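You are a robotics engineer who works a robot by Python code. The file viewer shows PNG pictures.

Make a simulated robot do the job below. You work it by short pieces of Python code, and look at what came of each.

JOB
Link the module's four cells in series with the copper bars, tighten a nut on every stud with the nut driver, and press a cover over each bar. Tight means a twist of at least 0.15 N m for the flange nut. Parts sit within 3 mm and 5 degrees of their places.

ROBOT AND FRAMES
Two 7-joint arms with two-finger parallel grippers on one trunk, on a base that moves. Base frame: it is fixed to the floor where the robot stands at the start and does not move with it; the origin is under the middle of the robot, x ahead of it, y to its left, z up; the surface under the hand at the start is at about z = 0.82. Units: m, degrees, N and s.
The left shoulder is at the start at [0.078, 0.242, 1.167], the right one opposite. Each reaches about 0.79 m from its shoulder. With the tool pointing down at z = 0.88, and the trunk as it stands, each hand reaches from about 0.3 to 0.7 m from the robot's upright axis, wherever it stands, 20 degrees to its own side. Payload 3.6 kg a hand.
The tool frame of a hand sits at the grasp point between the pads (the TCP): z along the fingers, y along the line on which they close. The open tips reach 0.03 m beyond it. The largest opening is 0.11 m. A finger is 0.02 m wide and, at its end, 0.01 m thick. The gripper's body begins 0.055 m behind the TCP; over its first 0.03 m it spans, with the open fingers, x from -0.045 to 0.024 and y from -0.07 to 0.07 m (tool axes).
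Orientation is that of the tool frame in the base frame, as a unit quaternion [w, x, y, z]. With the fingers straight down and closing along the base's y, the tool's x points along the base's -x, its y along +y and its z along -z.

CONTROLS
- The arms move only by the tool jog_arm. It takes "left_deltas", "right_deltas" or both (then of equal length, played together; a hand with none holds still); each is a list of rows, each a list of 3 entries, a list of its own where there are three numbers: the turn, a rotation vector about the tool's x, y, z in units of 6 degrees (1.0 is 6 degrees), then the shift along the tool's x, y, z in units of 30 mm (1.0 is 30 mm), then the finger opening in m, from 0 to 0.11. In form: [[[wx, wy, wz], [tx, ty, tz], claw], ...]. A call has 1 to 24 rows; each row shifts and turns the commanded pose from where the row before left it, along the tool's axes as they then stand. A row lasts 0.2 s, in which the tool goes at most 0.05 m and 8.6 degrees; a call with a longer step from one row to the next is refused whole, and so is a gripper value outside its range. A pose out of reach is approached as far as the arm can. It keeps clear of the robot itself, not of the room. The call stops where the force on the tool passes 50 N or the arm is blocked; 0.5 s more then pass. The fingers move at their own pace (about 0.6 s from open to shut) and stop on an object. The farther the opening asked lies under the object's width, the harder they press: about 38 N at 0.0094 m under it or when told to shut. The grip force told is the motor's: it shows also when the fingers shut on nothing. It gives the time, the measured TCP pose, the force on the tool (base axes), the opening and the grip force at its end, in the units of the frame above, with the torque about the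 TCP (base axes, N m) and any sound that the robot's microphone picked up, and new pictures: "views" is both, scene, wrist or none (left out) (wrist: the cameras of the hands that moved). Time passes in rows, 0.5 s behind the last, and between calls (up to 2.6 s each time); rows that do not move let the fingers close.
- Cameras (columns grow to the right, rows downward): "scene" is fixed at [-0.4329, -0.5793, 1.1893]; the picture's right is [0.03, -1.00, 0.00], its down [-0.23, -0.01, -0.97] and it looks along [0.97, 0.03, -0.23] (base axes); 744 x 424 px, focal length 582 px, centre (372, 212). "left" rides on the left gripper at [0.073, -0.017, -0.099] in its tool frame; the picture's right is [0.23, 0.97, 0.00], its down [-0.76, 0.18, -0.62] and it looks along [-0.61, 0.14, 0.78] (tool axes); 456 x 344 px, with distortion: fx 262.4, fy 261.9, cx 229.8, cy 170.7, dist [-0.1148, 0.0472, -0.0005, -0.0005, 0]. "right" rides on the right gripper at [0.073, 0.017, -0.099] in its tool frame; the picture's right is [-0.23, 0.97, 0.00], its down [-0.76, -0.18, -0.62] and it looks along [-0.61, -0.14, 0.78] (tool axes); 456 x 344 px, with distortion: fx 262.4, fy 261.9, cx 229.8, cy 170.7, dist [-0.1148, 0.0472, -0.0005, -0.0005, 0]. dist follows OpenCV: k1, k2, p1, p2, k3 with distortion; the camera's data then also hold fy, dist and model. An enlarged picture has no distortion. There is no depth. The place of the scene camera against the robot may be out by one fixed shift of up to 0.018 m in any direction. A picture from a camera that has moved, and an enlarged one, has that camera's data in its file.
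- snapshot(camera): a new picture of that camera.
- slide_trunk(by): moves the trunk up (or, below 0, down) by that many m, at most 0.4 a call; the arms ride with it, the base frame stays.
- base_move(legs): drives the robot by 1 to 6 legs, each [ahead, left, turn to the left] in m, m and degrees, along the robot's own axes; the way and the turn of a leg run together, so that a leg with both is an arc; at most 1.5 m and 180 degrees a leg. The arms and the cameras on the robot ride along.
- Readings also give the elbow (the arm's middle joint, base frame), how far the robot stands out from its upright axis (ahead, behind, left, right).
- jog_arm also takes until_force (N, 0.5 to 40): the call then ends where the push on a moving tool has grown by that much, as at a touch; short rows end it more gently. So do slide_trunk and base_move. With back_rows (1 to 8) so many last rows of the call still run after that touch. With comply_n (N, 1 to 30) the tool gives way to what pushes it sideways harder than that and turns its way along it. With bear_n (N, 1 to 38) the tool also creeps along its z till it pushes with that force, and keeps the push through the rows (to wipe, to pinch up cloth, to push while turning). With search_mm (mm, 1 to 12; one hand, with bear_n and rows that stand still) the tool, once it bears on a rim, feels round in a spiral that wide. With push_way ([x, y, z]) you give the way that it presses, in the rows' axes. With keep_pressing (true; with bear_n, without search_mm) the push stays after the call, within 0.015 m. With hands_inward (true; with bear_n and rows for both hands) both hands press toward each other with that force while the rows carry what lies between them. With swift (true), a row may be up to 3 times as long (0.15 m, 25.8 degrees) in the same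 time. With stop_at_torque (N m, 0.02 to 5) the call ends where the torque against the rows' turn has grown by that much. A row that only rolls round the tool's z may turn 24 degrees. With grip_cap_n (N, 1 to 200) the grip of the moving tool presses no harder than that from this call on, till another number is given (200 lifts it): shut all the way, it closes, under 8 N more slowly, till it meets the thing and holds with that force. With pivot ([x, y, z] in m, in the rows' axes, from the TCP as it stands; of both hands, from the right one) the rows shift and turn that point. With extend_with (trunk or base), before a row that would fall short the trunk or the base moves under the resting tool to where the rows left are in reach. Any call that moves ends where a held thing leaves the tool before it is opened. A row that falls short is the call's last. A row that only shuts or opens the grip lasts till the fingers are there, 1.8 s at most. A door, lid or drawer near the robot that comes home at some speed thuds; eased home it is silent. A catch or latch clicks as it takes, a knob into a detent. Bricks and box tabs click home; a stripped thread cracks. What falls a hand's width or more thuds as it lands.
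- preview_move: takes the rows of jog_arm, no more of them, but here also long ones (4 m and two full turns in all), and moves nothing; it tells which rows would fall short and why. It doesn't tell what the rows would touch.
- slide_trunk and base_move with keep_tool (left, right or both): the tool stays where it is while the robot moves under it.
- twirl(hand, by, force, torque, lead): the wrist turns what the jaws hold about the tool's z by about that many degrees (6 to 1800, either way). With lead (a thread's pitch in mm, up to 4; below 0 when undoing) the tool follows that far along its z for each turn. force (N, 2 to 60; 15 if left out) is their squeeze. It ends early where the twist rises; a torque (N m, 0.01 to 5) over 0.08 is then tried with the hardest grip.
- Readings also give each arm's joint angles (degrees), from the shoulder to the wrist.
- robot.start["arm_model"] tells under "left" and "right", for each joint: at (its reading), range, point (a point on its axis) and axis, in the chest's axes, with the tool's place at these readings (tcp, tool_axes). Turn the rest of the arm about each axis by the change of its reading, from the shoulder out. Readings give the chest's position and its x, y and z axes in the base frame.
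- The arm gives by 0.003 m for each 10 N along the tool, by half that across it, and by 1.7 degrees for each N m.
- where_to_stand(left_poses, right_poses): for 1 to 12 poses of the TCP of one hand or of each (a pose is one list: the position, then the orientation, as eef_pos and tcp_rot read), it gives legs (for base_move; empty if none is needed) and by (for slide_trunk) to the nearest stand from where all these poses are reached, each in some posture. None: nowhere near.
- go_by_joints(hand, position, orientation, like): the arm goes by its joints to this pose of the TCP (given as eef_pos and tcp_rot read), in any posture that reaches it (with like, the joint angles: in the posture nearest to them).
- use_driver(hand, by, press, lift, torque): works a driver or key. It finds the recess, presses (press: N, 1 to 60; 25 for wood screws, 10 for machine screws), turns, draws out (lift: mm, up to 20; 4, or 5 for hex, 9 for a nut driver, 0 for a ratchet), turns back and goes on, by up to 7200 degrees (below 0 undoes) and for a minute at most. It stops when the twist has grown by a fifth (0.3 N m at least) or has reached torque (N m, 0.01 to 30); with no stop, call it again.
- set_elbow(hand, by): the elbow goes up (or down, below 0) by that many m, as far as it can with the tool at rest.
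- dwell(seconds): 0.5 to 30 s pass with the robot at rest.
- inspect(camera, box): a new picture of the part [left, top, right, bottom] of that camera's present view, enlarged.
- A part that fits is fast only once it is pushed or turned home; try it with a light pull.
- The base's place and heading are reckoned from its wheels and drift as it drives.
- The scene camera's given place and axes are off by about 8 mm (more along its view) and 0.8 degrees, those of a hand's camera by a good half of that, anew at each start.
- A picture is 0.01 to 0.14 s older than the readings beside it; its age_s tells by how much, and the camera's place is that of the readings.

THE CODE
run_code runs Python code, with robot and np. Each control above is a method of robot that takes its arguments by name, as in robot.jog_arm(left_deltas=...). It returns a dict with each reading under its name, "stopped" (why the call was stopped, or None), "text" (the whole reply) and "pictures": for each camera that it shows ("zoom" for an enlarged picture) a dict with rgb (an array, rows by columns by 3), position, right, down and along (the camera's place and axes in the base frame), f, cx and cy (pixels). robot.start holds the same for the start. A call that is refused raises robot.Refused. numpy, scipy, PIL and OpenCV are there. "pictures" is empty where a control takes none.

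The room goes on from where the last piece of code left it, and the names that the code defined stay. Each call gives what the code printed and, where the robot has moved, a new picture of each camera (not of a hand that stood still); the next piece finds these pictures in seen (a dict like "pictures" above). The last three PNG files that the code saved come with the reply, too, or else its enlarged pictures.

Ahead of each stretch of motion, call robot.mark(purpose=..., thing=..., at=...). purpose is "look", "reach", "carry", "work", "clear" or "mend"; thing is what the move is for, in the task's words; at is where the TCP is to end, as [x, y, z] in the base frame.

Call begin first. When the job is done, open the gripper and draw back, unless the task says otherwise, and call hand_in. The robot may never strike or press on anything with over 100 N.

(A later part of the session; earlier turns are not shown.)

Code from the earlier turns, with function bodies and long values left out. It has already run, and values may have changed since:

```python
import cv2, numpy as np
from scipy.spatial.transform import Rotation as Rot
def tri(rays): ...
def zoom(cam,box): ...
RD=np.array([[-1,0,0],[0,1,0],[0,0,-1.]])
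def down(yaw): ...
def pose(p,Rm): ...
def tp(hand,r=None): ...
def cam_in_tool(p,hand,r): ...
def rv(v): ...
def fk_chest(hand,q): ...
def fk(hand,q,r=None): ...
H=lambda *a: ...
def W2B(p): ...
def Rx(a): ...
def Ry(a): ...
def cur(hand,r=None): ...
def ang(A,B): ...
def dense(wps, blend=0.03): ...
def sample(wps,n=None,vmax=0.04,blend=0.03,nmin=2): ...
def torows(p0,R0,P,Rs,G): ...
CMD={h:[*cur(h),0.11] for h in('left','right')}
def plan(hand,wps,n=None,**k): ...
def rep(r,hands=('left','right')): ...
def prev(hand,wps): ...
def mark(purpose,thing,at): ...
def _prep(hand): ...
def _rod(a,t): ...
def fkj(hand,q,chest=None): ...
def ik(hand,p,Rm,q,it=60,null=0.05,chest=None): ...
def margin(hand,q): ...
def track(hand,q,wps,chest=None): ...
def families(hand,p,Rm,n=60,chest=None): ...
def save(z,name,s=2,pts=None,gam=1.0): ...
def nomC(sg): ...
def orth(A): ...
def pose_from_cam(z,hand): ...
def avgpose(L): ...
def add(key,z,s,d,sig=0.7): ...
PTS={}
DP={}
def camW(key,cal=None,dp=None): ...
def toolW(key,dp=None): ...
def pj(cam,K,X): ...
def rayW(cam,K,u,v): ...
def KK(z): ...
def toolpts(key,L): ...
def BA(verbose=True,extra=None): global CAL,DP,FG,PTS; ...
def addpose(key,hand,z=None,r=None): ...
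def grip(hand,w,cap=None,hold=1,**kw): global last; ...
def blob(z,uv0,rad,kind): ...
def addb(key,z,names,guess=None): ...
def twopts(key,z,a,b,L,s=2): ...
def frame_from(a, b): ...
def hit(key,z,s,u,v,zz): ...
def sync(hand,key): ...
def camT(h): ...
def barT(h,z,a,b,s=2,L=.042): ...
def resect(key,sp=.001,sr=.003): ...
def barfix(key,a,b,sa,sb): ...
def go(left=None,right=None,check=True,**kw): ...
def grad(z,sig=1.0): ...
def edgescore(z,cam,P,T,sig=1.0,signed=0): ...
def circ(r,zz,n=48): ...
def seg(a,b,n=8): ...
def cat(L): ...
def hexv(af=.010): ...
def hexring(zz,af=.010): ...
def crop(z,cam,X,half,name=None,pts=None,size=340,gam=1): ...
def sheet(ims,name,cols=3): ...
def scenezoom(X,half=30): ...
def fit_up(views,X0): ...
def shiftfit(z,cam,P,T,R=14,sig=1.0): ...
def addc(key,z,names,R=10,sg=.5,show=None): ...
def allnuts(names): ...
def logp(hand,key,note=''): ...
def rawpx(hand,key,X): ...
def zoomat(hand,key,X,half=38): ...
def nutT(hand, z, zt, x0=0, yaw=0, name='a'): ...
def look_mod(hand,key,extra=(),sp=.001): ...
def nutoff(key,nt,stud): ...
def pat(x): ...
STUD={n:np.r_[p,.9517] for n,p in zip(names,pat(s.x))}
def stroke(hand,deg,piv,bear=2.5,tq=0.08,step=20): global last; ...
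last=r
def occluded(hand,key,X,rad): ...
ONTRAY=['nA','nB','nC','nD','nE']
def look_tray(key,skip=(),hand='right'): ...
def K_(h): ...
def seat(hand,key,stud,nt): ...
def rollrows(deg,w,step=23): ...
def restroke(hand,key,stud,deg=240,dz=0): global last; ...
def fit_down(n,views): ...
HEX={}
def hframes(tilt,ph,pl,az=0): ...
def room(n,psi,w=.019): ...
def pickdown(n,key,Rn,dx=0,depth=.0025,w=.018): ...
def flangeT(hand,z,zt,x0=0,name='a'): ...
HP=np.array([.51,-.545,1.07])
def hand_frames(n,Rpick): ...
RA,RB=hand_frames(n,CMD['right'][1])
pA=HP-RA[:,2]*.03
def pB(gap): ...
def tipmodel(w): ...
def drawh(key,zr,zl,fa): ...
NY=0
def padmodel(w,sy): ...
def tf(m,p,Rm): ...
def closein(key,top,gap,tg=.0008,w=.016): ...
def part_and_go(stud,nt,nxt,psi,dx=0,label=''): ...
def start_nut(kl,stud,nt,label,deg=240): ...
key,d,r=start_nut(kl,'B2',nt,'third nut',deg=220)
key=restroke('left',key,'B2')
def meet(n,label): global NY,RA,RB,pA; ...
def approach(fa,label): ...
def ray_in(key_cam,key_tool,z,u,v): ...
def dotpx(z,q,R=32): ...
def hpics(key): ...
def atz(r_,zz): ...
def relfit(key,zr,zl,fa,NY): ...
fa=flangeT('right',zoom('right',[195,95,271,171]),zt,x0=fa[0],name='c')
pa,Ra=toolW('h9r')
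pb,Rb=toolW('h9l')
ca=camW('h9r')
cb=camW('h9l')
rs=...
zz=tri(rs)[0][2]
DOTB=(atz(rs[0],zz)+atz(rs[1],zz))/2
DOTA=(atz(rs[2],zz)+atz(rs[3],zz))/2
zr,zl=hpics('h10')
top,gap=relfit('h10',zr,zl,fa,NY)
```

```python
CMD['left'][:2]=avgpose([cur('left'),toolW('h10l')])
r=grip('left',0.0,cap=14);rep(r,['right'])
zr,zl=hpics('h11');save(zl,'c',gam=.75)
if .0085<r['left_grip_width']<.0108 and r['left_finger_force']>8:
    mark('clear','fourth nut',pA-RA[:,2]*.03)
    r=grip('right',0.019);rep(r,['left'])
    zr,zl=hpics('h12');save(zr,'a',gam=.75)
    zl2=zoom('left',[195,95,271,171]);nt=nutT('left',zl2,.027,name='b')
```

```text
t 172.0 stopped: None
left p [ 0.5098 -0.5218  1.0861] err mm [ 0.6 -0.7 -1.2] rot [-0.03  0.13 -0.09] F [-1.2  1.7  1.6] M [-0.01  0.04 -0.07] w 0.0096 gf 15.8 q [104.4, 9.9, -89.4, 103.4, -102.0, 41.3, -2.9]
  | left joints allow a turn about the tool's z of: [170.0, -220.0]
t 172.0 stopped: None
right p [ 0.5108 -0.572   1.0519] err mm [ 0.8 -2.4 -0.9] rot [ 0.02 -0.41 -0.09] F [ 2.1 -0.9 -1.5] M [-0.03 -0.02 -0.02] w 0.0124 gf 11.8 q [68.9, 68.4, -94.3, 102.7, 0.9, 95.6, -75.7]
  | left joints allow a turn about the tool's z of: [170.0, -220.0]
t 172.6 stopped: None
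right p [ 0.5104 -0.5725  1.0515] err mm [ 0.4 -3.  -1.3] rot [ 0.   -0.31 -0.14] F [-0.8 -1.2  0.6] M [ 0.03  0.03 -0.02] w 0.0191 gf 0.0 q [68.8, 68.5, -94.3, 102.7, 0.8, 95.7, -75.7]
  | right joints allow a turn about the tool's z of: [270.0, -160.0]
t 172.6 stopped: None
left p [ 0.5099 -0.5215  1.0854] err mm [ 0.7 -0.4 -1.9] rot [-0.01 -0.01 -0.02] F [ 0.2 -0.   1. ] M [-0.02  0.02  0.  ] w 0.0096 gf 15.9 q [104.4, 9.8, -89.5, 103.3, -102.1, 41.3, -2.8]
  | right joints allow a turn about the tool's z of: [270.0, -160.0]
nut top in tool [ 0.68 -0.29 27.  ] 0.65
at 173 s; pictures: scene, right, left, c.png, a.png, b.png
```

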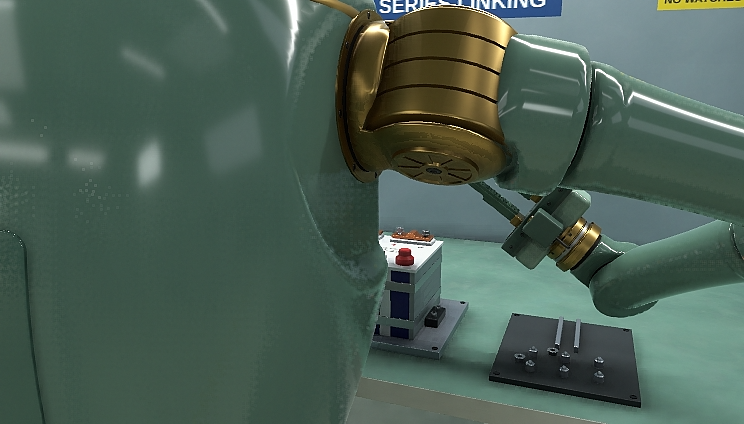

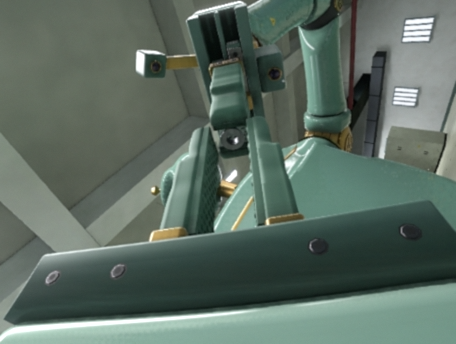

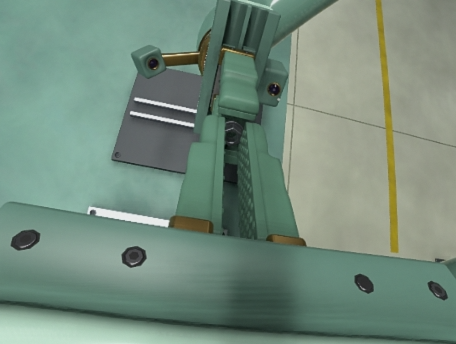

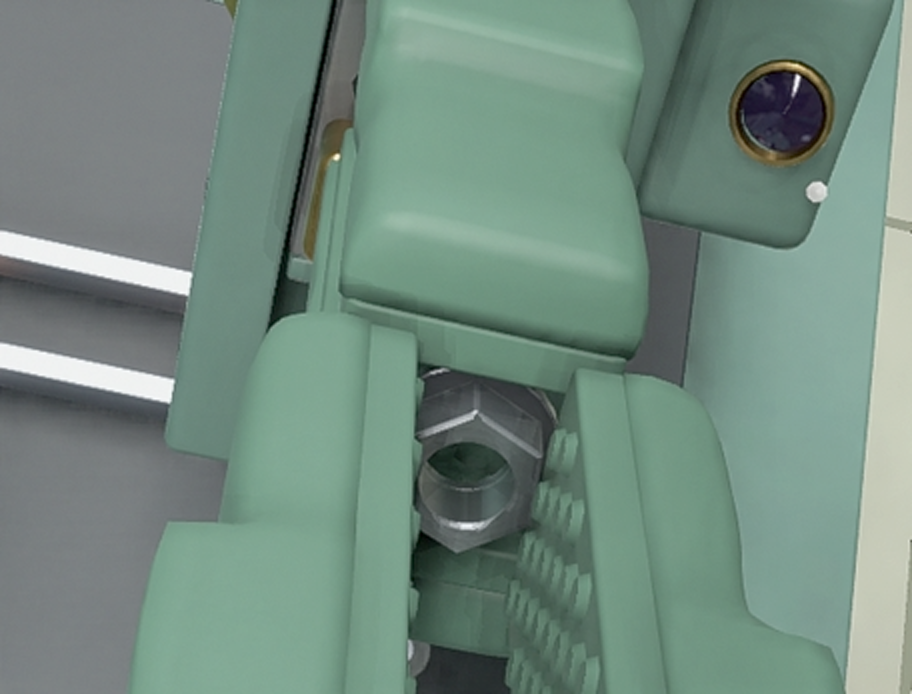

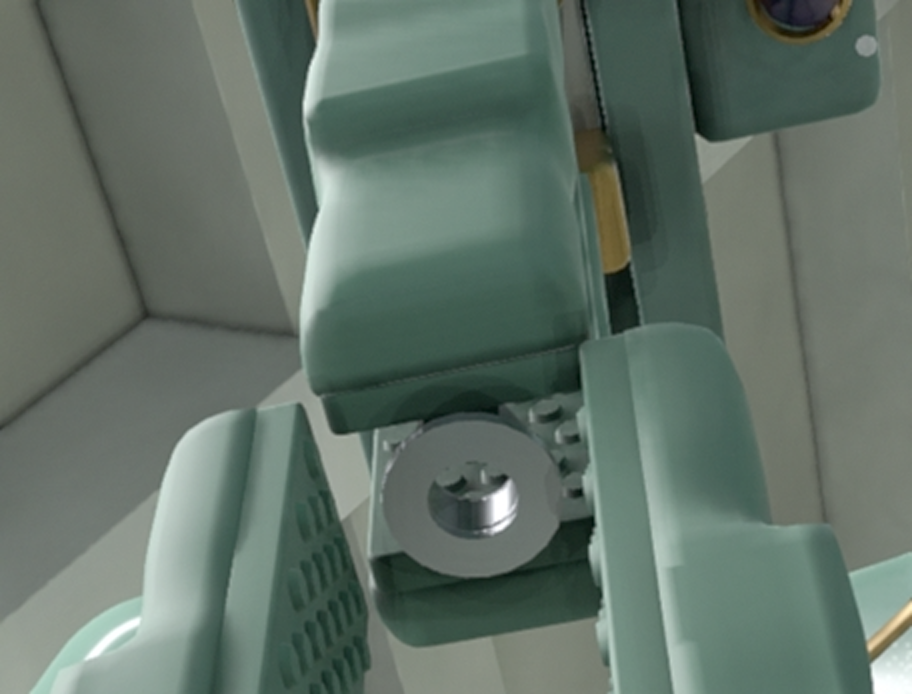

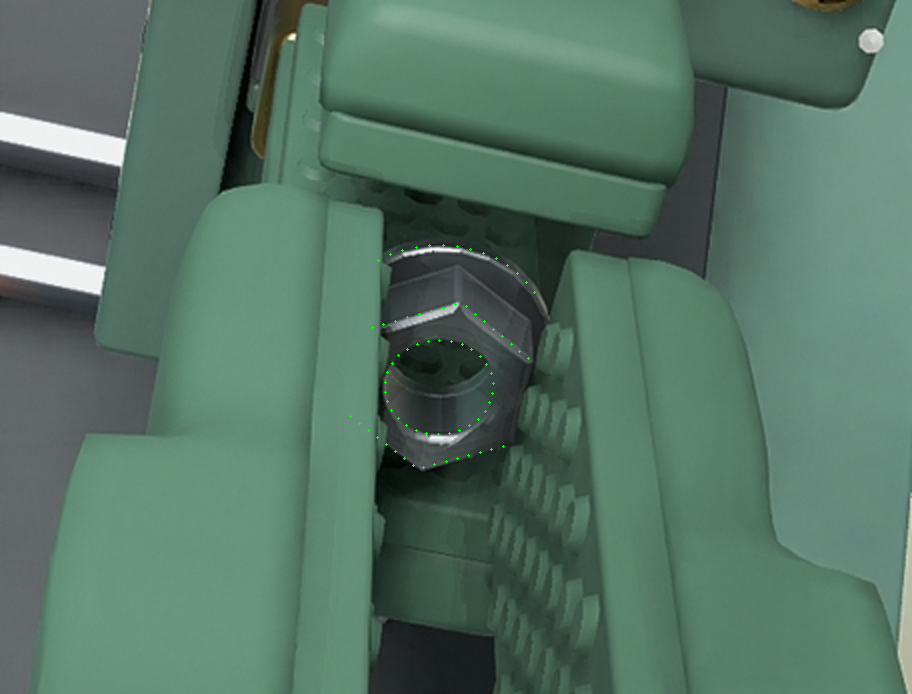

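```python
def room(n,psi,dx=0,w=.017):
    Rm=down(psi);X=PTS[n]+Rm[:,0]*dx;out=[]
    obst=[(PTS['pin%d'%i],.0055) for i in range(1,7)]+[(PTS[m],.007) for m in ONTRAY if m!=n]+[(np.array([u,v+s,.83]),0) for u in np.arange(.5318,.58,.001) for v in(-.6599,-.6837) for s in(-.0025,0,.0025)]
    for P,r_ in obst:
        q=np.abs(Rm.T@(P-X))[:2];dd=np.maximum([q[0]-.0102,max(q[1]-(w/2+.0115),.0064-q[1])],0);out.append(np.linalg.norm(dd)-r_)
    return min(out)*1000
for m in('nB','nC'):
    print(m,sorted([(round(room(m,ps,dx),1),ps,round(dx*1000,1)) for ps in range(140,225,3) for dx in np.arange(-.003,.0031,.0005)],reverse=True)[:12])
def part_and_go(stud,nt,nxt,psi,dx=0,label=''):
    t=STUD[stud];Rt=down(245);pt=t+[0,0,.007]-Rt@(nt+[0,0,.006])
    pl,RB=CMD['left'][:2];pr,RA=CMD['right'][:2]
    mark('carry',label,pt-[0,0,.009])
    wl=[(pl-RB[:,2]*.035,None),((pl+pt)/2+[0,.02,.04],Rx(-22)@down(170)),(pt+[0,0,.035],down(238)),(pt,Rt)]
    wr=[(pr-RA[:,2]*.02,None)]
    if nxt:
        X=PTS[nxt];Rn=down(psi);g=np.array([X[0],X[1],X[2]-.0025+.0299])+Rn[:,0]*dx
        wr+=[([.505,-.635,1.035],Rx(100)@down(180)),([g[0],min(g[1]-.01,-.645),.99],Rx(35)@down(psi)),(g+[0,0,.06],Rn,.017),(g+[0,0,.016],Rn,.017)]
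    r=go(left=wl,right=wr,blend=.015,hold=1)
    kl=K_('l');z=look_mod('left',kl);nt=nutT('left',z,nt[2],x0=nt[0]);nutoff(kl,nt,stud)
    P=np.vstack([circ(.003,0,16)[0]+STUD[stud]+[0,0,-k] for k in(.001,.008)]);save(z,'b',pts=pj(camW(kl),KK(z),P)-.5)
    return kl,nt
CMD['right'][:2]=avgpose([cur('right'),CMD['right'][:2]])
nt=np.array([.0005,-.0002,.0273])
best=max([(room('nB',ps,0),ps) for ps in range(140,225,2)]);print(best);psiB=best[1]
kl,nt=part_and_go('B1',nt,'nB',psiB,label='fourth nut')
```

```text
nB [(np.float64(4.3), 179, np.float64(-2.5)), (np.float64(4.3), 173, np.float64(-1.0)), (np.float64(4.1), 176, np.float64(-1.5)), (np.float64(4.1), 176, np.float64(-2.0)), (np.float64(4.0), 182, np.float64(-3.0)), (np.float64(3.9), 179, np.float64(-3.0)), (np.float64(3.9), 170, np.float64(0.0)), (np.float64(3.8), 179, np.float64(-2.0)), (np.float64(3.8), 173, np.float64(-0.5)), (np.float64(3.8), 173, np.float64(-1.5)), (np.float64(3.8), 170, np.float64(-0.5)), (np.float64(3.8), 167, np.float64(0.5))]
nC [(np.float64(1.5), 197, np.float64(-3.0)), (np.float64(1.4), 200, np.float64(-3.0)), (np.float64(1.4), 197, np.float64(-2.5)), (np.float64(1.3), 194, np.float64(-2.0)), (np.float64(1.3), 194, np.float64(-2.5)), (np.float64(1.0), 194, np.float64(-1.5)), (np.float64(0.9), 200, np.float64(-2.5)), (np.float64(0.9), 197, np.float64(-2.0)), (np.float64(0.9), 194, np.float64(-3.0)), (np.float64(0.8), 203, np.float64(-3.0)), (np.float64(0.8), 191, np.float64(-1.0)), (np.float64(0.8), 191, np.float64(-1.5))]
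(np.float64(3.900912627866621), 170)
t 179.7 stopped: None
left p [ 0.6131 -0.3318  0.9911] err mm [-1.1 -2.2 -0.9] rot [-0.32  0.02 -0.05] F [-0.9  0.   0.1] M [ 0.02 -0.02 -0.03] w 0.0095 gf 15.8 q [115.8, 9.9, -109.3, 84.4, -98.4, 90.0, 108.5]
right p [ 0.4867 -0.6163  0.875 ] err mm [-0.4  0.4 -1.9] rot [ 0.37 -0.32  0.05] F [-0.7  0.2 -0.4] M [-0.01 -0.03  0.  ] w 0.0191 gf 0.1 q [90.7, 65.3, -100.8, 127.2, -132.0, 92.0, 45.9]
  | left joints allow a turn about the tool's z of: [280.0, -60.0]
  | right joints allow a turn about the tool's z of: [150.0, -230.0]
k27l resect [ 0.6139 -0.332   0.9912] [ 0.1 -1.6 -0.6] [-0.17 -0.04 -0.1 ] rms 0.44 n 4
[('p2', [0.02, -0.01], 48), ('p4', [0.04, -0.01], 48), ('m1', [-0.13, -0.0], 28), ('m2', [0.1, 0.06], 28)]
k27l resect [ 0.6139 -0.332   0.9912] [ 0.1 -1.6 -0.6] [-0.17 -0.04 -0.1 ] rms 0.44 n 4
true-cmd [-0.37 -2.38 -0.78] read-true [-0.77  0.17 -0.12]
nut top in tool [-0.14  0.35 27.3 ] 0.58
nut bottom - stud top [-0.1  -3.39  6.22] tilt deg [ 0.06 -0.35]
at 180 s; pictures: scene, right, left, a.png, b.png
```

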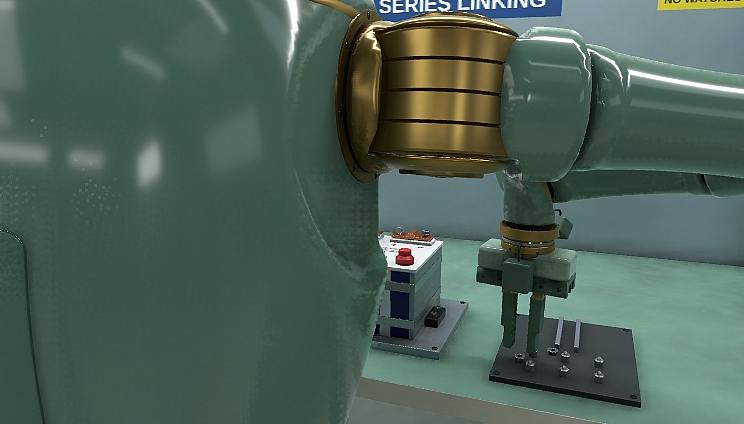

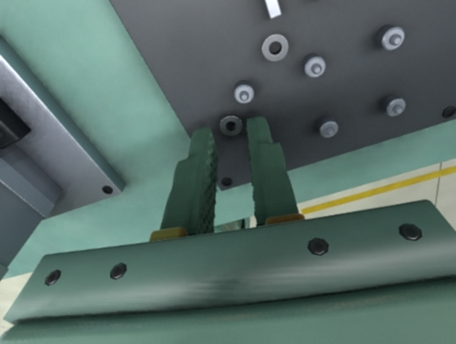

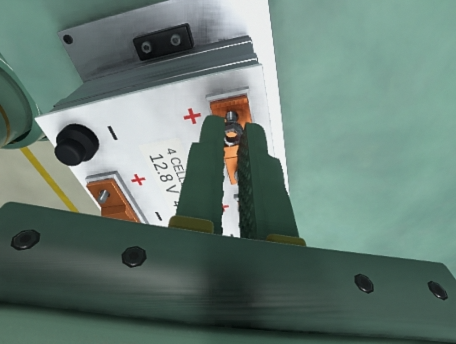

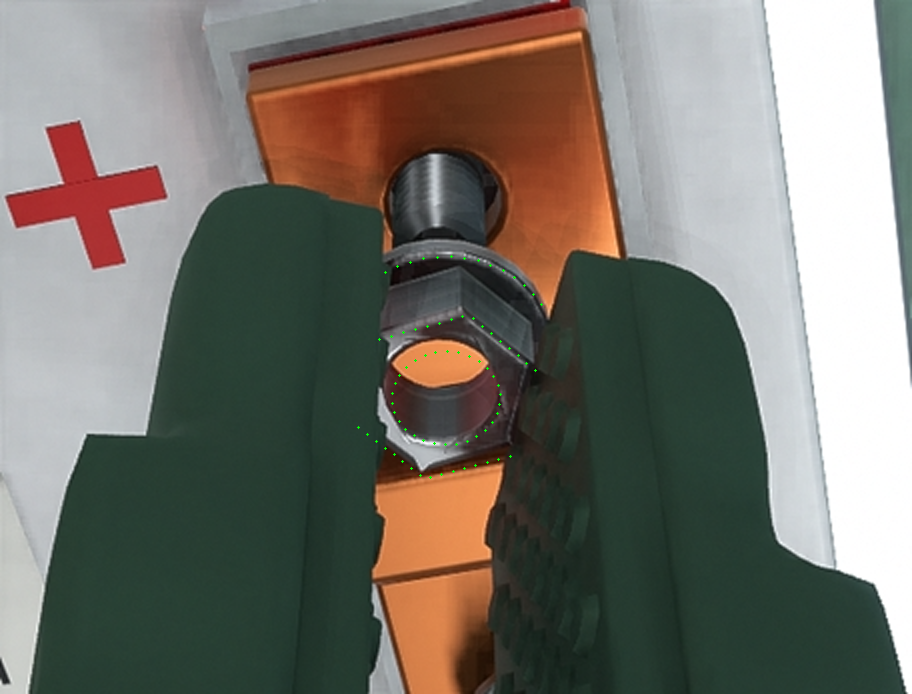

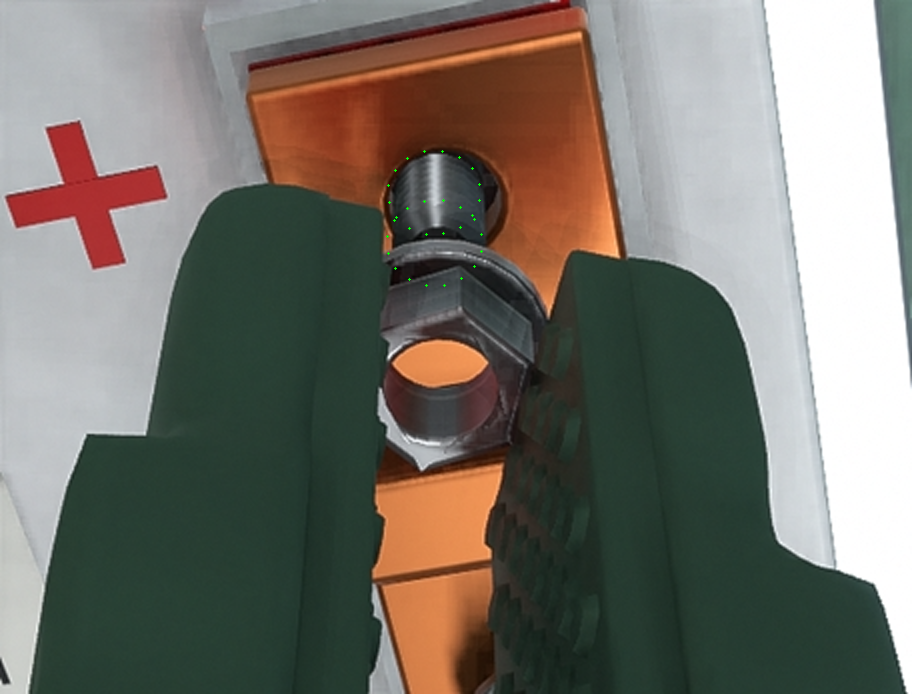

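```python
nt=np.array([.0005,-.0002,.0273])
key,d,r=start_nut(kl,'B1',nt,'fourth nut',deg=230)
if d[2]<-.0022 and not r['stopped']:
    key=restroke('left',key,'B1')
    mark('clear','fourth nut',CMD['left'][0]+[0,0,.04])
    r=grip('left',0.017)
    save(zoom('left',[195,95,271,171]),'b')
```

```text
nut bottom - stud top [-0.33 -2.58  6.22] tilt deg [ 0.06 -0.35]
t 180.9 stopped: None
left p [ 0.616  -0.3283  0.9856] err mm [ 1.8  1.3 -0.3] rot [0.17 0.15 0.03] F [ 0.1 -0.2 -0.1] M [ 0.01  0.01 -0.02] w 0.0095 gf 15.8 q [115.3, 9.8, -109.9, 84.1, -98.6, 90.0, 108.1]
  | left joints allow a turn about the tool's z of: [280.0, -60.0]
k28l resect [ 0.6153 -0.3291  0.9857] [ 0.5 -0.3  0.2] [-0.07 -0.   -0.04] rms 0.34 n 2
[('p2', [0.07, 0.06], 48), ('p4', [-0.03, -0.07], 48), ('m1', [-0.06, -0.03], 28)]
k28l resect [ 0.6153 -0.329   0.9857] [ 0.5 -0.2  0.3] [-0.07  0.02 -0.02] rms 0.31 n 3
true-cmd [ 1.07  0.54 -0.18] read-true [ 0.71  0.79 -0.12]
nut bottom - stud top [1.04 0.53 0.72] tilt deg [-0.06 -0.01]
t 181.6 stopped: None
left p [ 0.6151 -0.3299  0.9846] err mm [ 0.8 -0.4 -1.3] rot [0.18 0.09 0.07] F [ 0.4  0.  -0.6] M [0.02 0.02 0.  ] w 0.0095 gf 15.7 q [115.3, 9.8, -109.9, 84.1, -98.7, 89.9, 108.2]
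  | left joints allow a turn about the tool's z of: [280.0, -60.0]
k29l resect [ 0.615  -0.3295  0.9853] [ 0.4 -0.3 -0.3] [-0.03 -0.02 -0.04] rms 0.25 n 2
[('p2', [0.05, 0.01], 48), ('p4', [0.05, -0.05], 48), ('m1', [-0.04, -0.0], 28)]
k29l resect [ 0.6149 -0.3295  0.9852] [ 0.4 -0.3 -0.4] [-0.05 -0.02 -0.01] rms 0.25 n 3
true-cmd [ 0.62  0.05 -0.68] read-true [ 0.22 -0.41 -0.62]
nut bottom - stud top [0.61 0.07 0.22] tilt deg [-0.08  0.03]
t 182.3 stopped: None
left p [ 0.6132 -0.3287  0.987 ] err mm [-1.1  0.9  1.1] rot [0.14 0.07 0.07] F [-0.5  0.2 -1.1] M [0.02 0.01 0.  ] w 0.0095 gf 16.2 q [115.4, 9.8, -109.8, 84.4, -98.7, 90.0, 108.4]
  | left joints allow a turn about the tool's z of: [280.0, -60.0]
k30l resect [ 0.6139 -0.3299  0.9862] [ 0.2 -0.4 -0.3] [-0.05 -0.02 -0.07] rms 0.38 n 2
[('p2', [0.08, -0.0], 48), ('m1', [-0.06, 0.01], 28)]
k30l resect [ 0.6139 -0.3299  0.9862] [ 0.2 -0.4 -0.3] [-0.05 -0.02 -0.07] rms 0.38 n 2
true-cmd [-0.44 -0.29  0.29] read-true [-0.64  1.2   0.81]
Traceback (most recent call last):
  File "code71", line 2, in <module>
    key,d,r=start_nut(kl,'B1',nt,'fourth nut',deg=230)
            ~~~~~~~~~^^^^^^^^^^^^^^^^^^^^^^^^^^^^^^^^^
  File "code61", line 2, in start_nut
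    key,z,d=seat('left',kl,stud,nt);save(z,'a')
            ~~~~^^^^^^^^^^^^^^^^^^^
  File "code48", line 12, in seat
    else: raise RuntimeError('not centred')
          ^^^^^^^^^^^^^^^^^^^^^^^^^^^^^^^^^
RuntimeError: not centred
at 182 s; pictures: scene, left, 574_zoom.png, 575_zoom.png, 576_zoom.png
```

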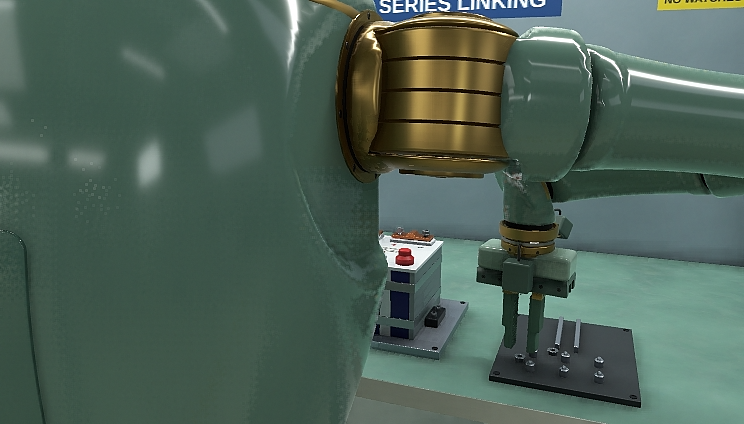

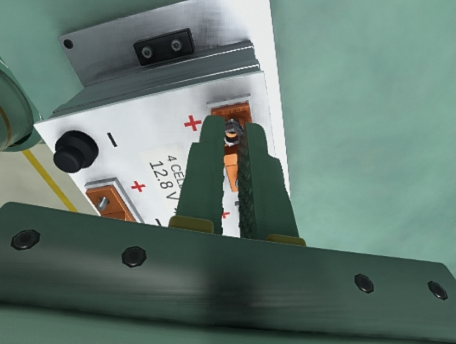

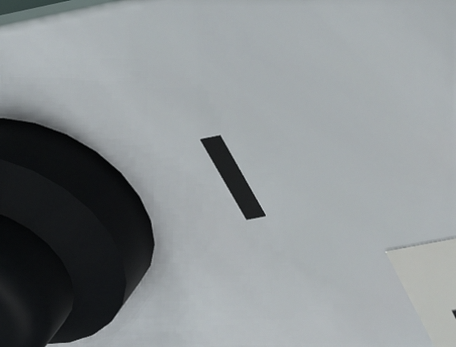

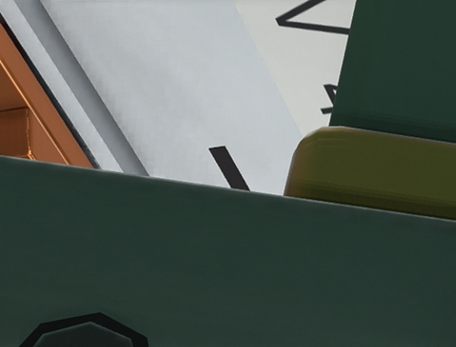

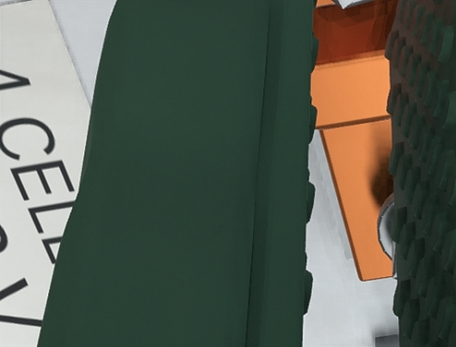

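```python
def seat(hand,key,stud,nt):
    for i in range(4):
        d=nutoff(key,nt,stud);sync(hand,key)
        if np.linalg.norm(d[:2])<.0008 and d[2]<.0025:break
        if i==3:raise RuntimeError('not centred')
        Rm=CMD[hand][1];ax=np.cross(Rm[:,2],[0,0,-1.]);R2=rv(ax)@Rm if i==0 else Rm
        nb=STUD[stud]+[0,0,.0012]
        go(**{hand:[(nb-R2@(nt+[0,0,.006]),R2)]},vmax=.003,hold=1)
        key=K_(hand);z=look_mod(hand,key)
    r=go(**{hand:[(CMD[hand][0]-d*[.7,.7,1]+[0,0,-.004],None)]},vmax=.001,until_force=3)
    key=K_(hand);z=look_mod(hand,key);d=nutoff(key,nt,stud);sync(hand,key)
    return key,z,d
key,d,r=start_nut('k30l','B1',nt,'fourth nut',deg=230)
if d[2]<-.0022 and not r['stopped']:
    key=restroke('left',key,'B1')
    mark('clear','fourth nut',CMD['left'][0]+[0,0,.04])
    r=grip('left',0.017)
    save(zoom('left',[195,95,271,171]),'b')
```

```text
nut bottom - stud top [-0.44 -0.29  1.19] tilt deg [-0.08  0.03]
t 184.0 stopped: stopped in row 6 (left hand): the force on the tool changed by as much as was asked; the commanded pose now lies on the row's line, as far along as the tool got
left p [ 0.6137 -0.3281  0.9824] err mm [-0.5  1.6  1.4] rot [-0.02  0.08  0.12] F [ 0.2 -1.9  0.9] M [-0.06  0.01  0.04] w 0.0095 gf 15.7 q [115.0, 9.9, -109.9, 84.4, -98.8, 89.6, 108.5]
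  | left joints allow a turn about the tool's z of: [280.0, -60.0]
  | stopped in row 6 (left hand): the force on the tool changed by as much as was asked; the commanded pose now lies on the row's line, as far along as the tool got
k31l resect [ 0.6145 -0.3293  0.9829] [ 0.5 -1.   0.2] [-0.08 -0.   -0.03] rms 0.35 n 2
[('p2', [0.07, 0.04], 48), ('m1', [-0.06, -0.01], 28)]
k31l resect [ 0.6145 -0.3293  0.9829] [ 0.5 -1.   0.2] [-0.08 -0.   -0.03] rms 0.35 n 2
true-cmd [ 0.86 -1.19  0.53] read-true [-0.86  1.19 -0.53]
nut bottom - stud top [ 0.18  0.24 -2.07] tilt deg [-0.14 -0.07]
t 187.1 stopped: None
left p [ 0.6146 -0.3287  0.9826] err mm [-0.4 -0.3 -0.3] rot [ 0.29 -0.08 -0.01] F [-0. -3.  1.] M [-0.07 -0.    0.04] w 0.0095 gf 15.5 q [118.1, 8.6, -114.4, 84.3, -93.1, 85.3, -121.1]
  | left joints allow a turn about the tool's z of: [50.0, -290.0]
k32l resect [ 0.6148 -0.329   0.9823] [-0.  -0.1 -0.1] [-0.01 -0.    0.05] rms 0.13 n 2
[('p4', [0.02, 0.0], 48), ('m3', [-0.01, -0.0], 28)]
k32l resect [ 0.6148 -0.329   0.9823] [-0.  -0.1 -0.1] [-0.01 -0.    0.05] rms 0.13 n 2
true-cmd [-0.19 -0.53 -0.34] read-true [-0.18  0.24  0.34]
nut bottom - stud top [ 0.02 -0.22 -2.74] tilt deg [-0.1   0.05]
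nut top in tool [ 0.39 -0.18 27.3 ] 0.56
t 190.6 stopped: None
left p [ 0.6146 -0.328   0.9825] err mm [0.3 1.  0.2] rot [-0.14 -0.02  0.6 ] F [0.4 0.4 0.4] M [0.02 0.03 0.01] w 0.0175 gf 0.0 q [115.0, 10.5, -108.9, 85.1, -99.9, 90.4, 119.3]
  | left joints allow a turn about the tool's z of: [290.0, -50.0]
k33l resect [ 0.6144 -0.3281  0.982 ] [ 0.1  0.2 -0.4] [ 0.03 -0.02  0.01] rms 0.1 n 2
[('p2', [-0.02, -0.02], 48), ('m1', [0.01, 0.01], 28)]
k33l resect [ 0.6144 -0.3281  0.982 ] [ 0.1  0.2 -0.4] [ 0.03 -0.02  0.01] rms 0.1 n 2
true-cmd [ 0.1   0.9  -0.23] read-true [0.19 0.13 0.47]
t 191.4 stopped: None
left p [ 0.6143 -0.3284  0.9829] err mm [0.  0.6 0.6] rot [ 0.05  0.04 -0.09] F [-0.6 -0.3  0.5] M [-0.02  0.    0.02] w 0.0161 gf 0.1 q [115.0, 10.3, -108.9, 84.8, -99.8, 90.5, 118.8]
  | left joints allow a turn about the tool's z of: [290.0, -50.0]
t 192.2 stopped: None
left p [ 0.6139 -0.3287  0.9824] err mm [-0.4  0.4  0.1] rot [ 0.14 -0.2  -0.09] F [-0.3 -1.5  1.2] M [-0.01 -0.03 -0.03] w 0.0093 gf 19.9 q [115.1, 10.3, -108.9, 85.0, -99.9, 90.5, 119.1]
  | left joints allow a turn about the tool's z of: [290.0, -50.0]
k34l resect [ 0.6145 -0.3297  0.9821] [ 0.2 -0.6 -0.3] [-0.12 -0.02 -0.08] rms 0.28 n 4
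[('p2', [0.02, -0.0], 48), ('p4', [0.02, -0.0], 49), ('m1', [-0.07, -0.02], 28), ('m2', [0.05, 0.06], 28)]
k34l resect [ 0.6145 -0.3297  0.9821] [ 0.2 -0.6 -0.3] [-0.12 -0.02 -0.08] rms 0.29 n 4
true-cmd [ 0.18 -0.67 -0.11] read-true [-0.61  1.03  0.25]
t 195.2 stopped: None
left p [ 0.6148 -0.3291  0.9824] err mm [ 0.  -0.6  0.3] rot [-0.03 -0.05 -0.21] F [ 0.  -2.8  1.4] M [-0.1  -0.05  0.03] w 0.0092 gf 19.6 q [118.6, 9.1, -114.0, 85.0, -93.4, 85.4, -120.8]
  | left joints allow a turn about the tool's z of: [50.0, -290.0]
k35l resect [ 0.6149 -0.3289  0.9817] [-0.   0.  -0.7] [ 0.01 -0.01 -0.03] rms 0.16 n 2
[('p4', [-0.01, 0.02], 48), ('m3', [0.01, -0.02], 28)]
k35l resect [ 0.6149 -0.3289  0.9817] [-0.   0.  -0.7] [ 0.01 -0.01 -0.03] rms 0.16 n 2
true-cmd [ 0.13 -0.43 -0.71] read-true [-0.12 -0.21  0.71]
sank mm 0.46 tcp z 0.9816923604090263
t 195.8 stopped: None
left p [ 0.6147 -0.3274  0.9812] err mm [-0.2  1.5 -0.5] rot [-0.06  0.08  0.17] F [ 0.2 -0.3  0.6] M [-0.    0.01  0.02] w 0.0173 gf 0.0 q [118.5, 9.1, -114.0, 85.0, -93.4, 85.4, -120.4]
  | left joints allow a turn about the tool's z of: [50.0, -290.0]
at 196 s; pictures: scene, left, a.png, c.png, b.png
```

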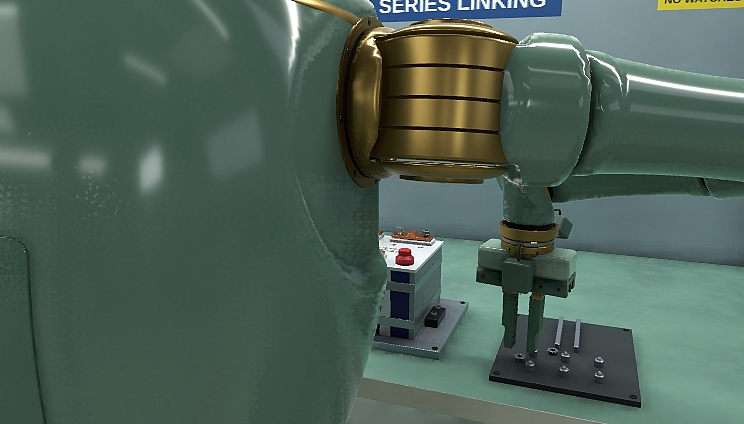

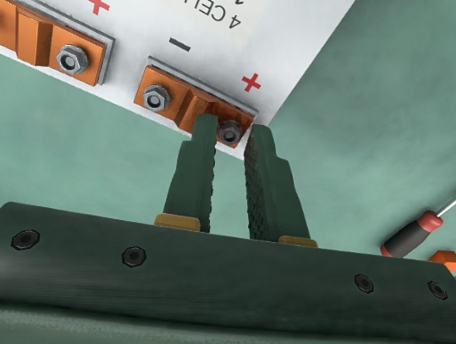

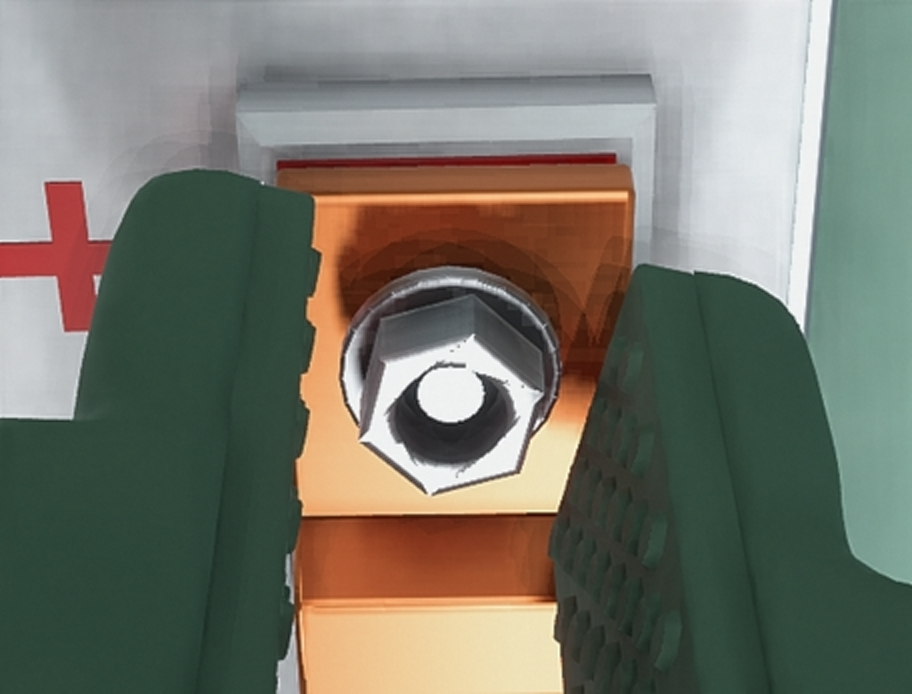

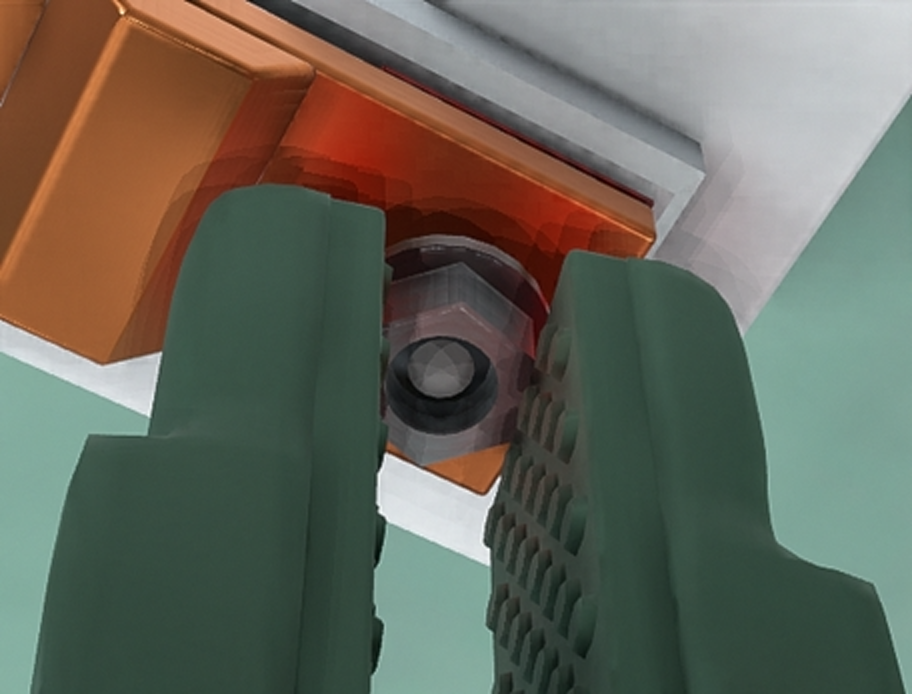

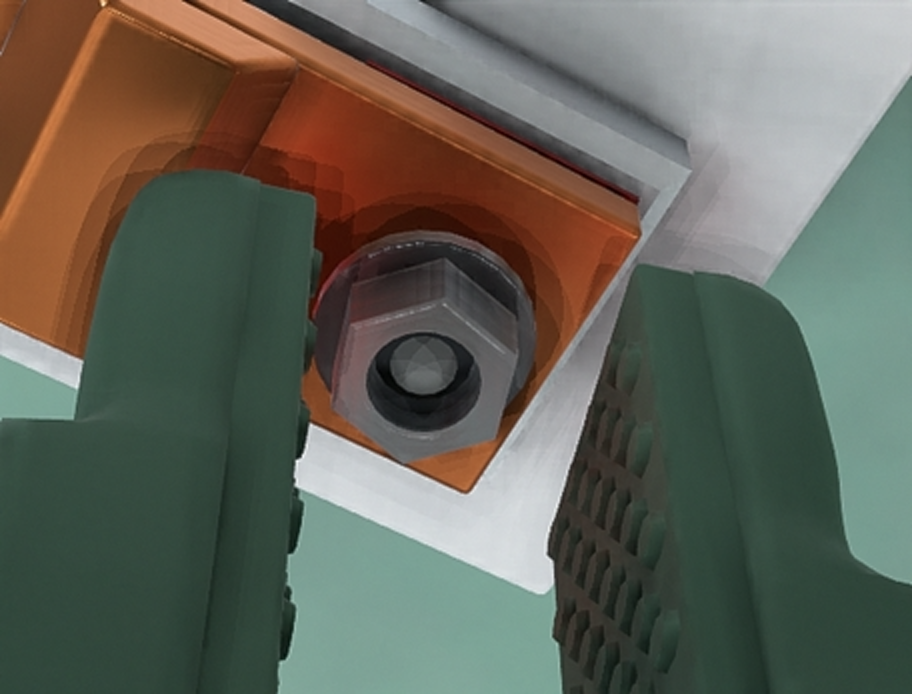

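```python
def hpics(key):
    zr=zoom('right',[185,75,275,165]);zl=zoom('left',[185,75,275,165]);addpose(key+'r','right',zr);addpose(key+'l','left',zl)
    pa,Ra=toolW(key+'r');pb,Rb=toolW(key+'l')
    zr['wide']=zoomat('right',key+'r',pb+Rb@DOTB,half=58);zl['wide']=zoomat('left',key+'l',pa+Ra@DOTA,half=58);return zr,zl
def pickdown(n,key,Rn,dx=0,depth=.0025):
    X=PTS[n];g=np.array([X[0],X[1],X[2]-depth+.0299])+Rn[:,0]*dx;w=CMD['right'][2]
    sync('right',key)
    r=go(right=[(g+[0,0,.010],Rn,w),(g+[0,0,.0003],Rn,w)],vmax=.004,blend=.002,until_force=4)
    if r['stopped']:raise RuntimeError('touched')
    key=K_('r');z=look_tray(key);e=toolW(key)[0]-g;print('off',e*1000);sync('right',key)
    if not -.0008<e[2]<.0004 or np.abs(e[:2]).max()>.0011:
        go(right=[(g,Rn,w)],vmax=.003);key=K_('r');z=look_tray(key);print('off',(toolW(key)[0]-g)*1000);sync('right',key)
    r=grip('right',0.0,cap=10)
    ONTRAY.remove(n)
    key=K_('r');z=look_tray(key);sync('right',key)
    zt=toolW(key)[0][2]-X[2];return key,z,zt
CMD['right'][2]=.019
n='nB';kr=K_('r');z=look_tray(kr)
mark('reach','fifth nut',PTS[n]+[0,0,.0274])
kr,z,zt=pickdown(n,kr,down(psiB))
fa=flangeT('right',z,zt,name='c')
assert .0115<last['right_grip_width']<.0135 and .0268<zt<.0283
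def meet(n,label):
    global RA,RB,pA,NY
    Rp=CMD['right'][1];RA,RB=hand_frames(n,Rp);pA=HP-RA[:,2]*.03
    nrm=Rp.T@np.array([np.cos(np.radians(HEX[n])),np.sin(np.radians(HEX[n])),0]);NY=np.degrees(np.arctan2(nrm[1],nrm[0]))
    pr=CMD['right'][0];pl=CMD['left'][0];ps=Rot.from_matrix(Rp@RD.T).as_euler('zyx',degrees=True)[0]%360
    mark('carry',label,pA)
    wr=[(pr+[0,0,.045],None),([.495,-.655,.99],Rx(45)@down((ps+180)/2)),([.508,-.63,1.04],Rx(105)@down(180)),(pA-RA[:,2]*.02,RA),(pA,RA)]
    wl=[(pl+[0,0,.04],None),((pl+pB(.07))/2+[0,.01,.04],Rx(-25)@down(50)),(pB(.07),RB),(pB(.012),RB)]
    return go(right=wr,left=wl,blend=.015,hold=1)
r=meet(n,'fifth nut')
fa=flangeT('right',zoom('right',[195,95,271,171]),zt,x0=fa[0],name='c');fa[1]=-.0001
zr,zl=hpics('h20');top,gap=relfit('h20',zr,zl,fa,NY)
```

```text
k36r resect [ 0.4864 -0.6174  0.8759] [-0.7 -0.4 -0.4] [-0.02  0.02  0.07] rms 0.51 n 7
k36r resect [ 0.4864 -0.6174  0.8759] [-0.7 -0.4 -0.4] [-0.02  0.02  0.07] rms 0.48 n 7
[('nB', [-0.1, -0.5], 0.83), ('nC', [-0.7, -0.7], 0.82), ('pin1', [1.0, 1.4], 0.75), ('pin2', [0.5, -0.4], 0.73), ('pin3', [0.2, -0.2], 0.73), ('pin5', [0.1, 0.8], 0.61), ('pin6', [-0.7, 0.7], 0.62)]
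true-cmd [-0.66 -0.7  -1.02] read-true [ 1.    0.51 -0.27]
t 197.3 stopped: None
right p [ 0.4877 -0.6157  0.8609] err mm [ 0.7  1.  -0.3] rot [ 0.01 -0.11 -0.17] F [-0.4 -0.4  0.4] M [-0.    0.01  0.01] w 0.0184 gf 0.0 q [89.3, 64.6, -101.2, 126.5, -133.3, 91.0, 46.8]
  | right joints allow a turn about the tool's z of: [150.0, -230.0]
k37r resect [ 0.4869 -0.6169  0.8601] [-0.3  0.1 -0.7] [-0.04  0.01  0.02] rms 0.53 n 7
k37r resect [ 0.4869 -0.6168  0.8601] [-0.3  0.1 -0.7] [-0.03  0.01  0.02] rms 0.5 n 7
[('nB', [0.3, -0.2], 0.89), ('nC', [-0.8, -0.5], 0.8), ('pin1', [1.2, 1.6], 0.74), ('pin2', [0.6, -0.5], 0.69), ('pin3', [0.4, -0.4], 0.71), ('pin5', [0.0, 0.8], 0.63), ('pin6', [-0.6, 0.6], 0.65)]
true-cmd [-0.14 -0.16 -1.11] read-true [0.82 1.14 0.82]
off [-0.1367 -0.1573 -0.8052]
t 198.2 stopped: None
right p [ 0.4887 -0.6167  0.8602] err mm [ 1.7 -0.1 -0.7] rot [ 0.02 -0.23 -0.06] F [ 0.9  0.3 -0.1] M [ 0.01 -0.01  0.01] w 0.0184 gf 0.1 q [89.4, 64.5, -101.1, 126.5, -133.3, 91.1, 46.7]
  | right joints allow a turn about the tool's z of: [150.0, -230.0]
k38r resect [ 0.4875 -0.6162  0.8611] [0.1 0.4 0.1] [-0.06  0.01  0.05] rms 0.49 n 7
k38r resect [ 0.4875 -0.6162  0.8611] [0.1 0.4 0.1] [-0.06  0.01  0.05] rms 0.5 n 7
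[('nB', [0.2, -0.5], 0.86), ('nC', [-0.7, -0.6], 0.79), ('pin1', [1.2, 1.3], 0.75), ('pin2', [0.6, -0.6], 0.68), ('pin3', [0.1, -0.5], 0.71), ('pin5', [-0.2, 0.8], 0.63), ('pin6', [-0.9, 0.5], 0.66)]
true-cmd [0.49 0.51 0.21] read-true [ 1.18 -0.57 -0.9 ]
off [0.4899 0.5092 0.2131]
t 198.9 stopped: None
right p [ 0.4887 -0.6166  0.8605] err mm [ 1.1 -0.4 -0.6] rot [ 0.02 -0.07 -0.05] F [-0.2  0.   1.6] M [0.01 0.   0.  ] w 0.0124 gf 12.2 q [89.4, 64.5, -101.1, 126.5, -133.2, 91.2, 46.7]
  | right joints allow a turn about the tool's z of: [150.0, -230.0]
k39r resect [ 0.4874 -0.6159  0.8613] [-0.2  0.3  0.1] [-0.09  0.01  0.05] rms 0.54 n 6
k39r resect [ 0.4874 -0.6159  0.8613] [-0.2  0.3  0.1] [-0.09  0.02  0.05] rms 0.54 n 6
[('nC', [-0.7, -0.6], 0.8), ('pin1', [1.3, 1.2], 0.74), ('pin2', [0.7, -0.8], 0.68), ('pin3', [0.2, -0.5], 0.7), ('pin5', [-0.2, 0.6], 0.62), ('pin6', [-0.9, 0.5], 0.66)]
true-cmd [-0.12  0.26  0.21] read-true [ 1.23 -0.64 -0.81]
flange in tool [-0.85 -0.15 27.82] 0.73
left roll 117.0 0.026648149854807457
t 203.9 stopped: None
left p [ 0.5094 -0.5074  1.0927] err mm [-0.6  3.2 -1.4] rot [0.17 0.14 0.05] F [0.1 0.  0.4] M [-0.02  0.03 -0.03] w 0.0173 gf 0.0 q [109.0, 12.0, -93.4, 105.2, -96.0, 36.6, 24.1]
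right p [ 0.5087 -0.5705  1.0529] err mm [-1.3 -0.9  0.1] rot [ 0.14  0.07 -0.21] F [ 0.4 -0.3  0.4] M [ 0.02 -0.   -0.02] w 0.0124 gf 11.6 q [68.1, 68.5, -93.8, 103.2, 1.2, 95.0, -75.6]
  | left joints allow a turn about the tool's z of: [190.0, -190.0]
  | right joints allow a turn about the tool's z of: [270.0, -160.0]
flange in tool [-1.11 -0.03 27.82] 0.73
dots 36 26 res [-4.1  1.9  3.8 -2.4] t [-0.04 -0.52 -2.48]
shift [-6.3 -3.5] [-7.9 -3.2] score 0.7 0.6 res px [-0.6  0.3  0.6 -0.4] t mm [-0.27  1.28  2.27]
shift [ 1.3 -0.3] [-0.8  0.3] score 0.73 0.59 res px [-0.9  0.5  0.9 -0.6] t mm [ 0.06 -0.02 -0.04]
hex top in left tool [ 1.34  2.41 39.18] tip gap 13.2
at 204 s; pictures: scene, right, left, c.png, a.png, b.png
```

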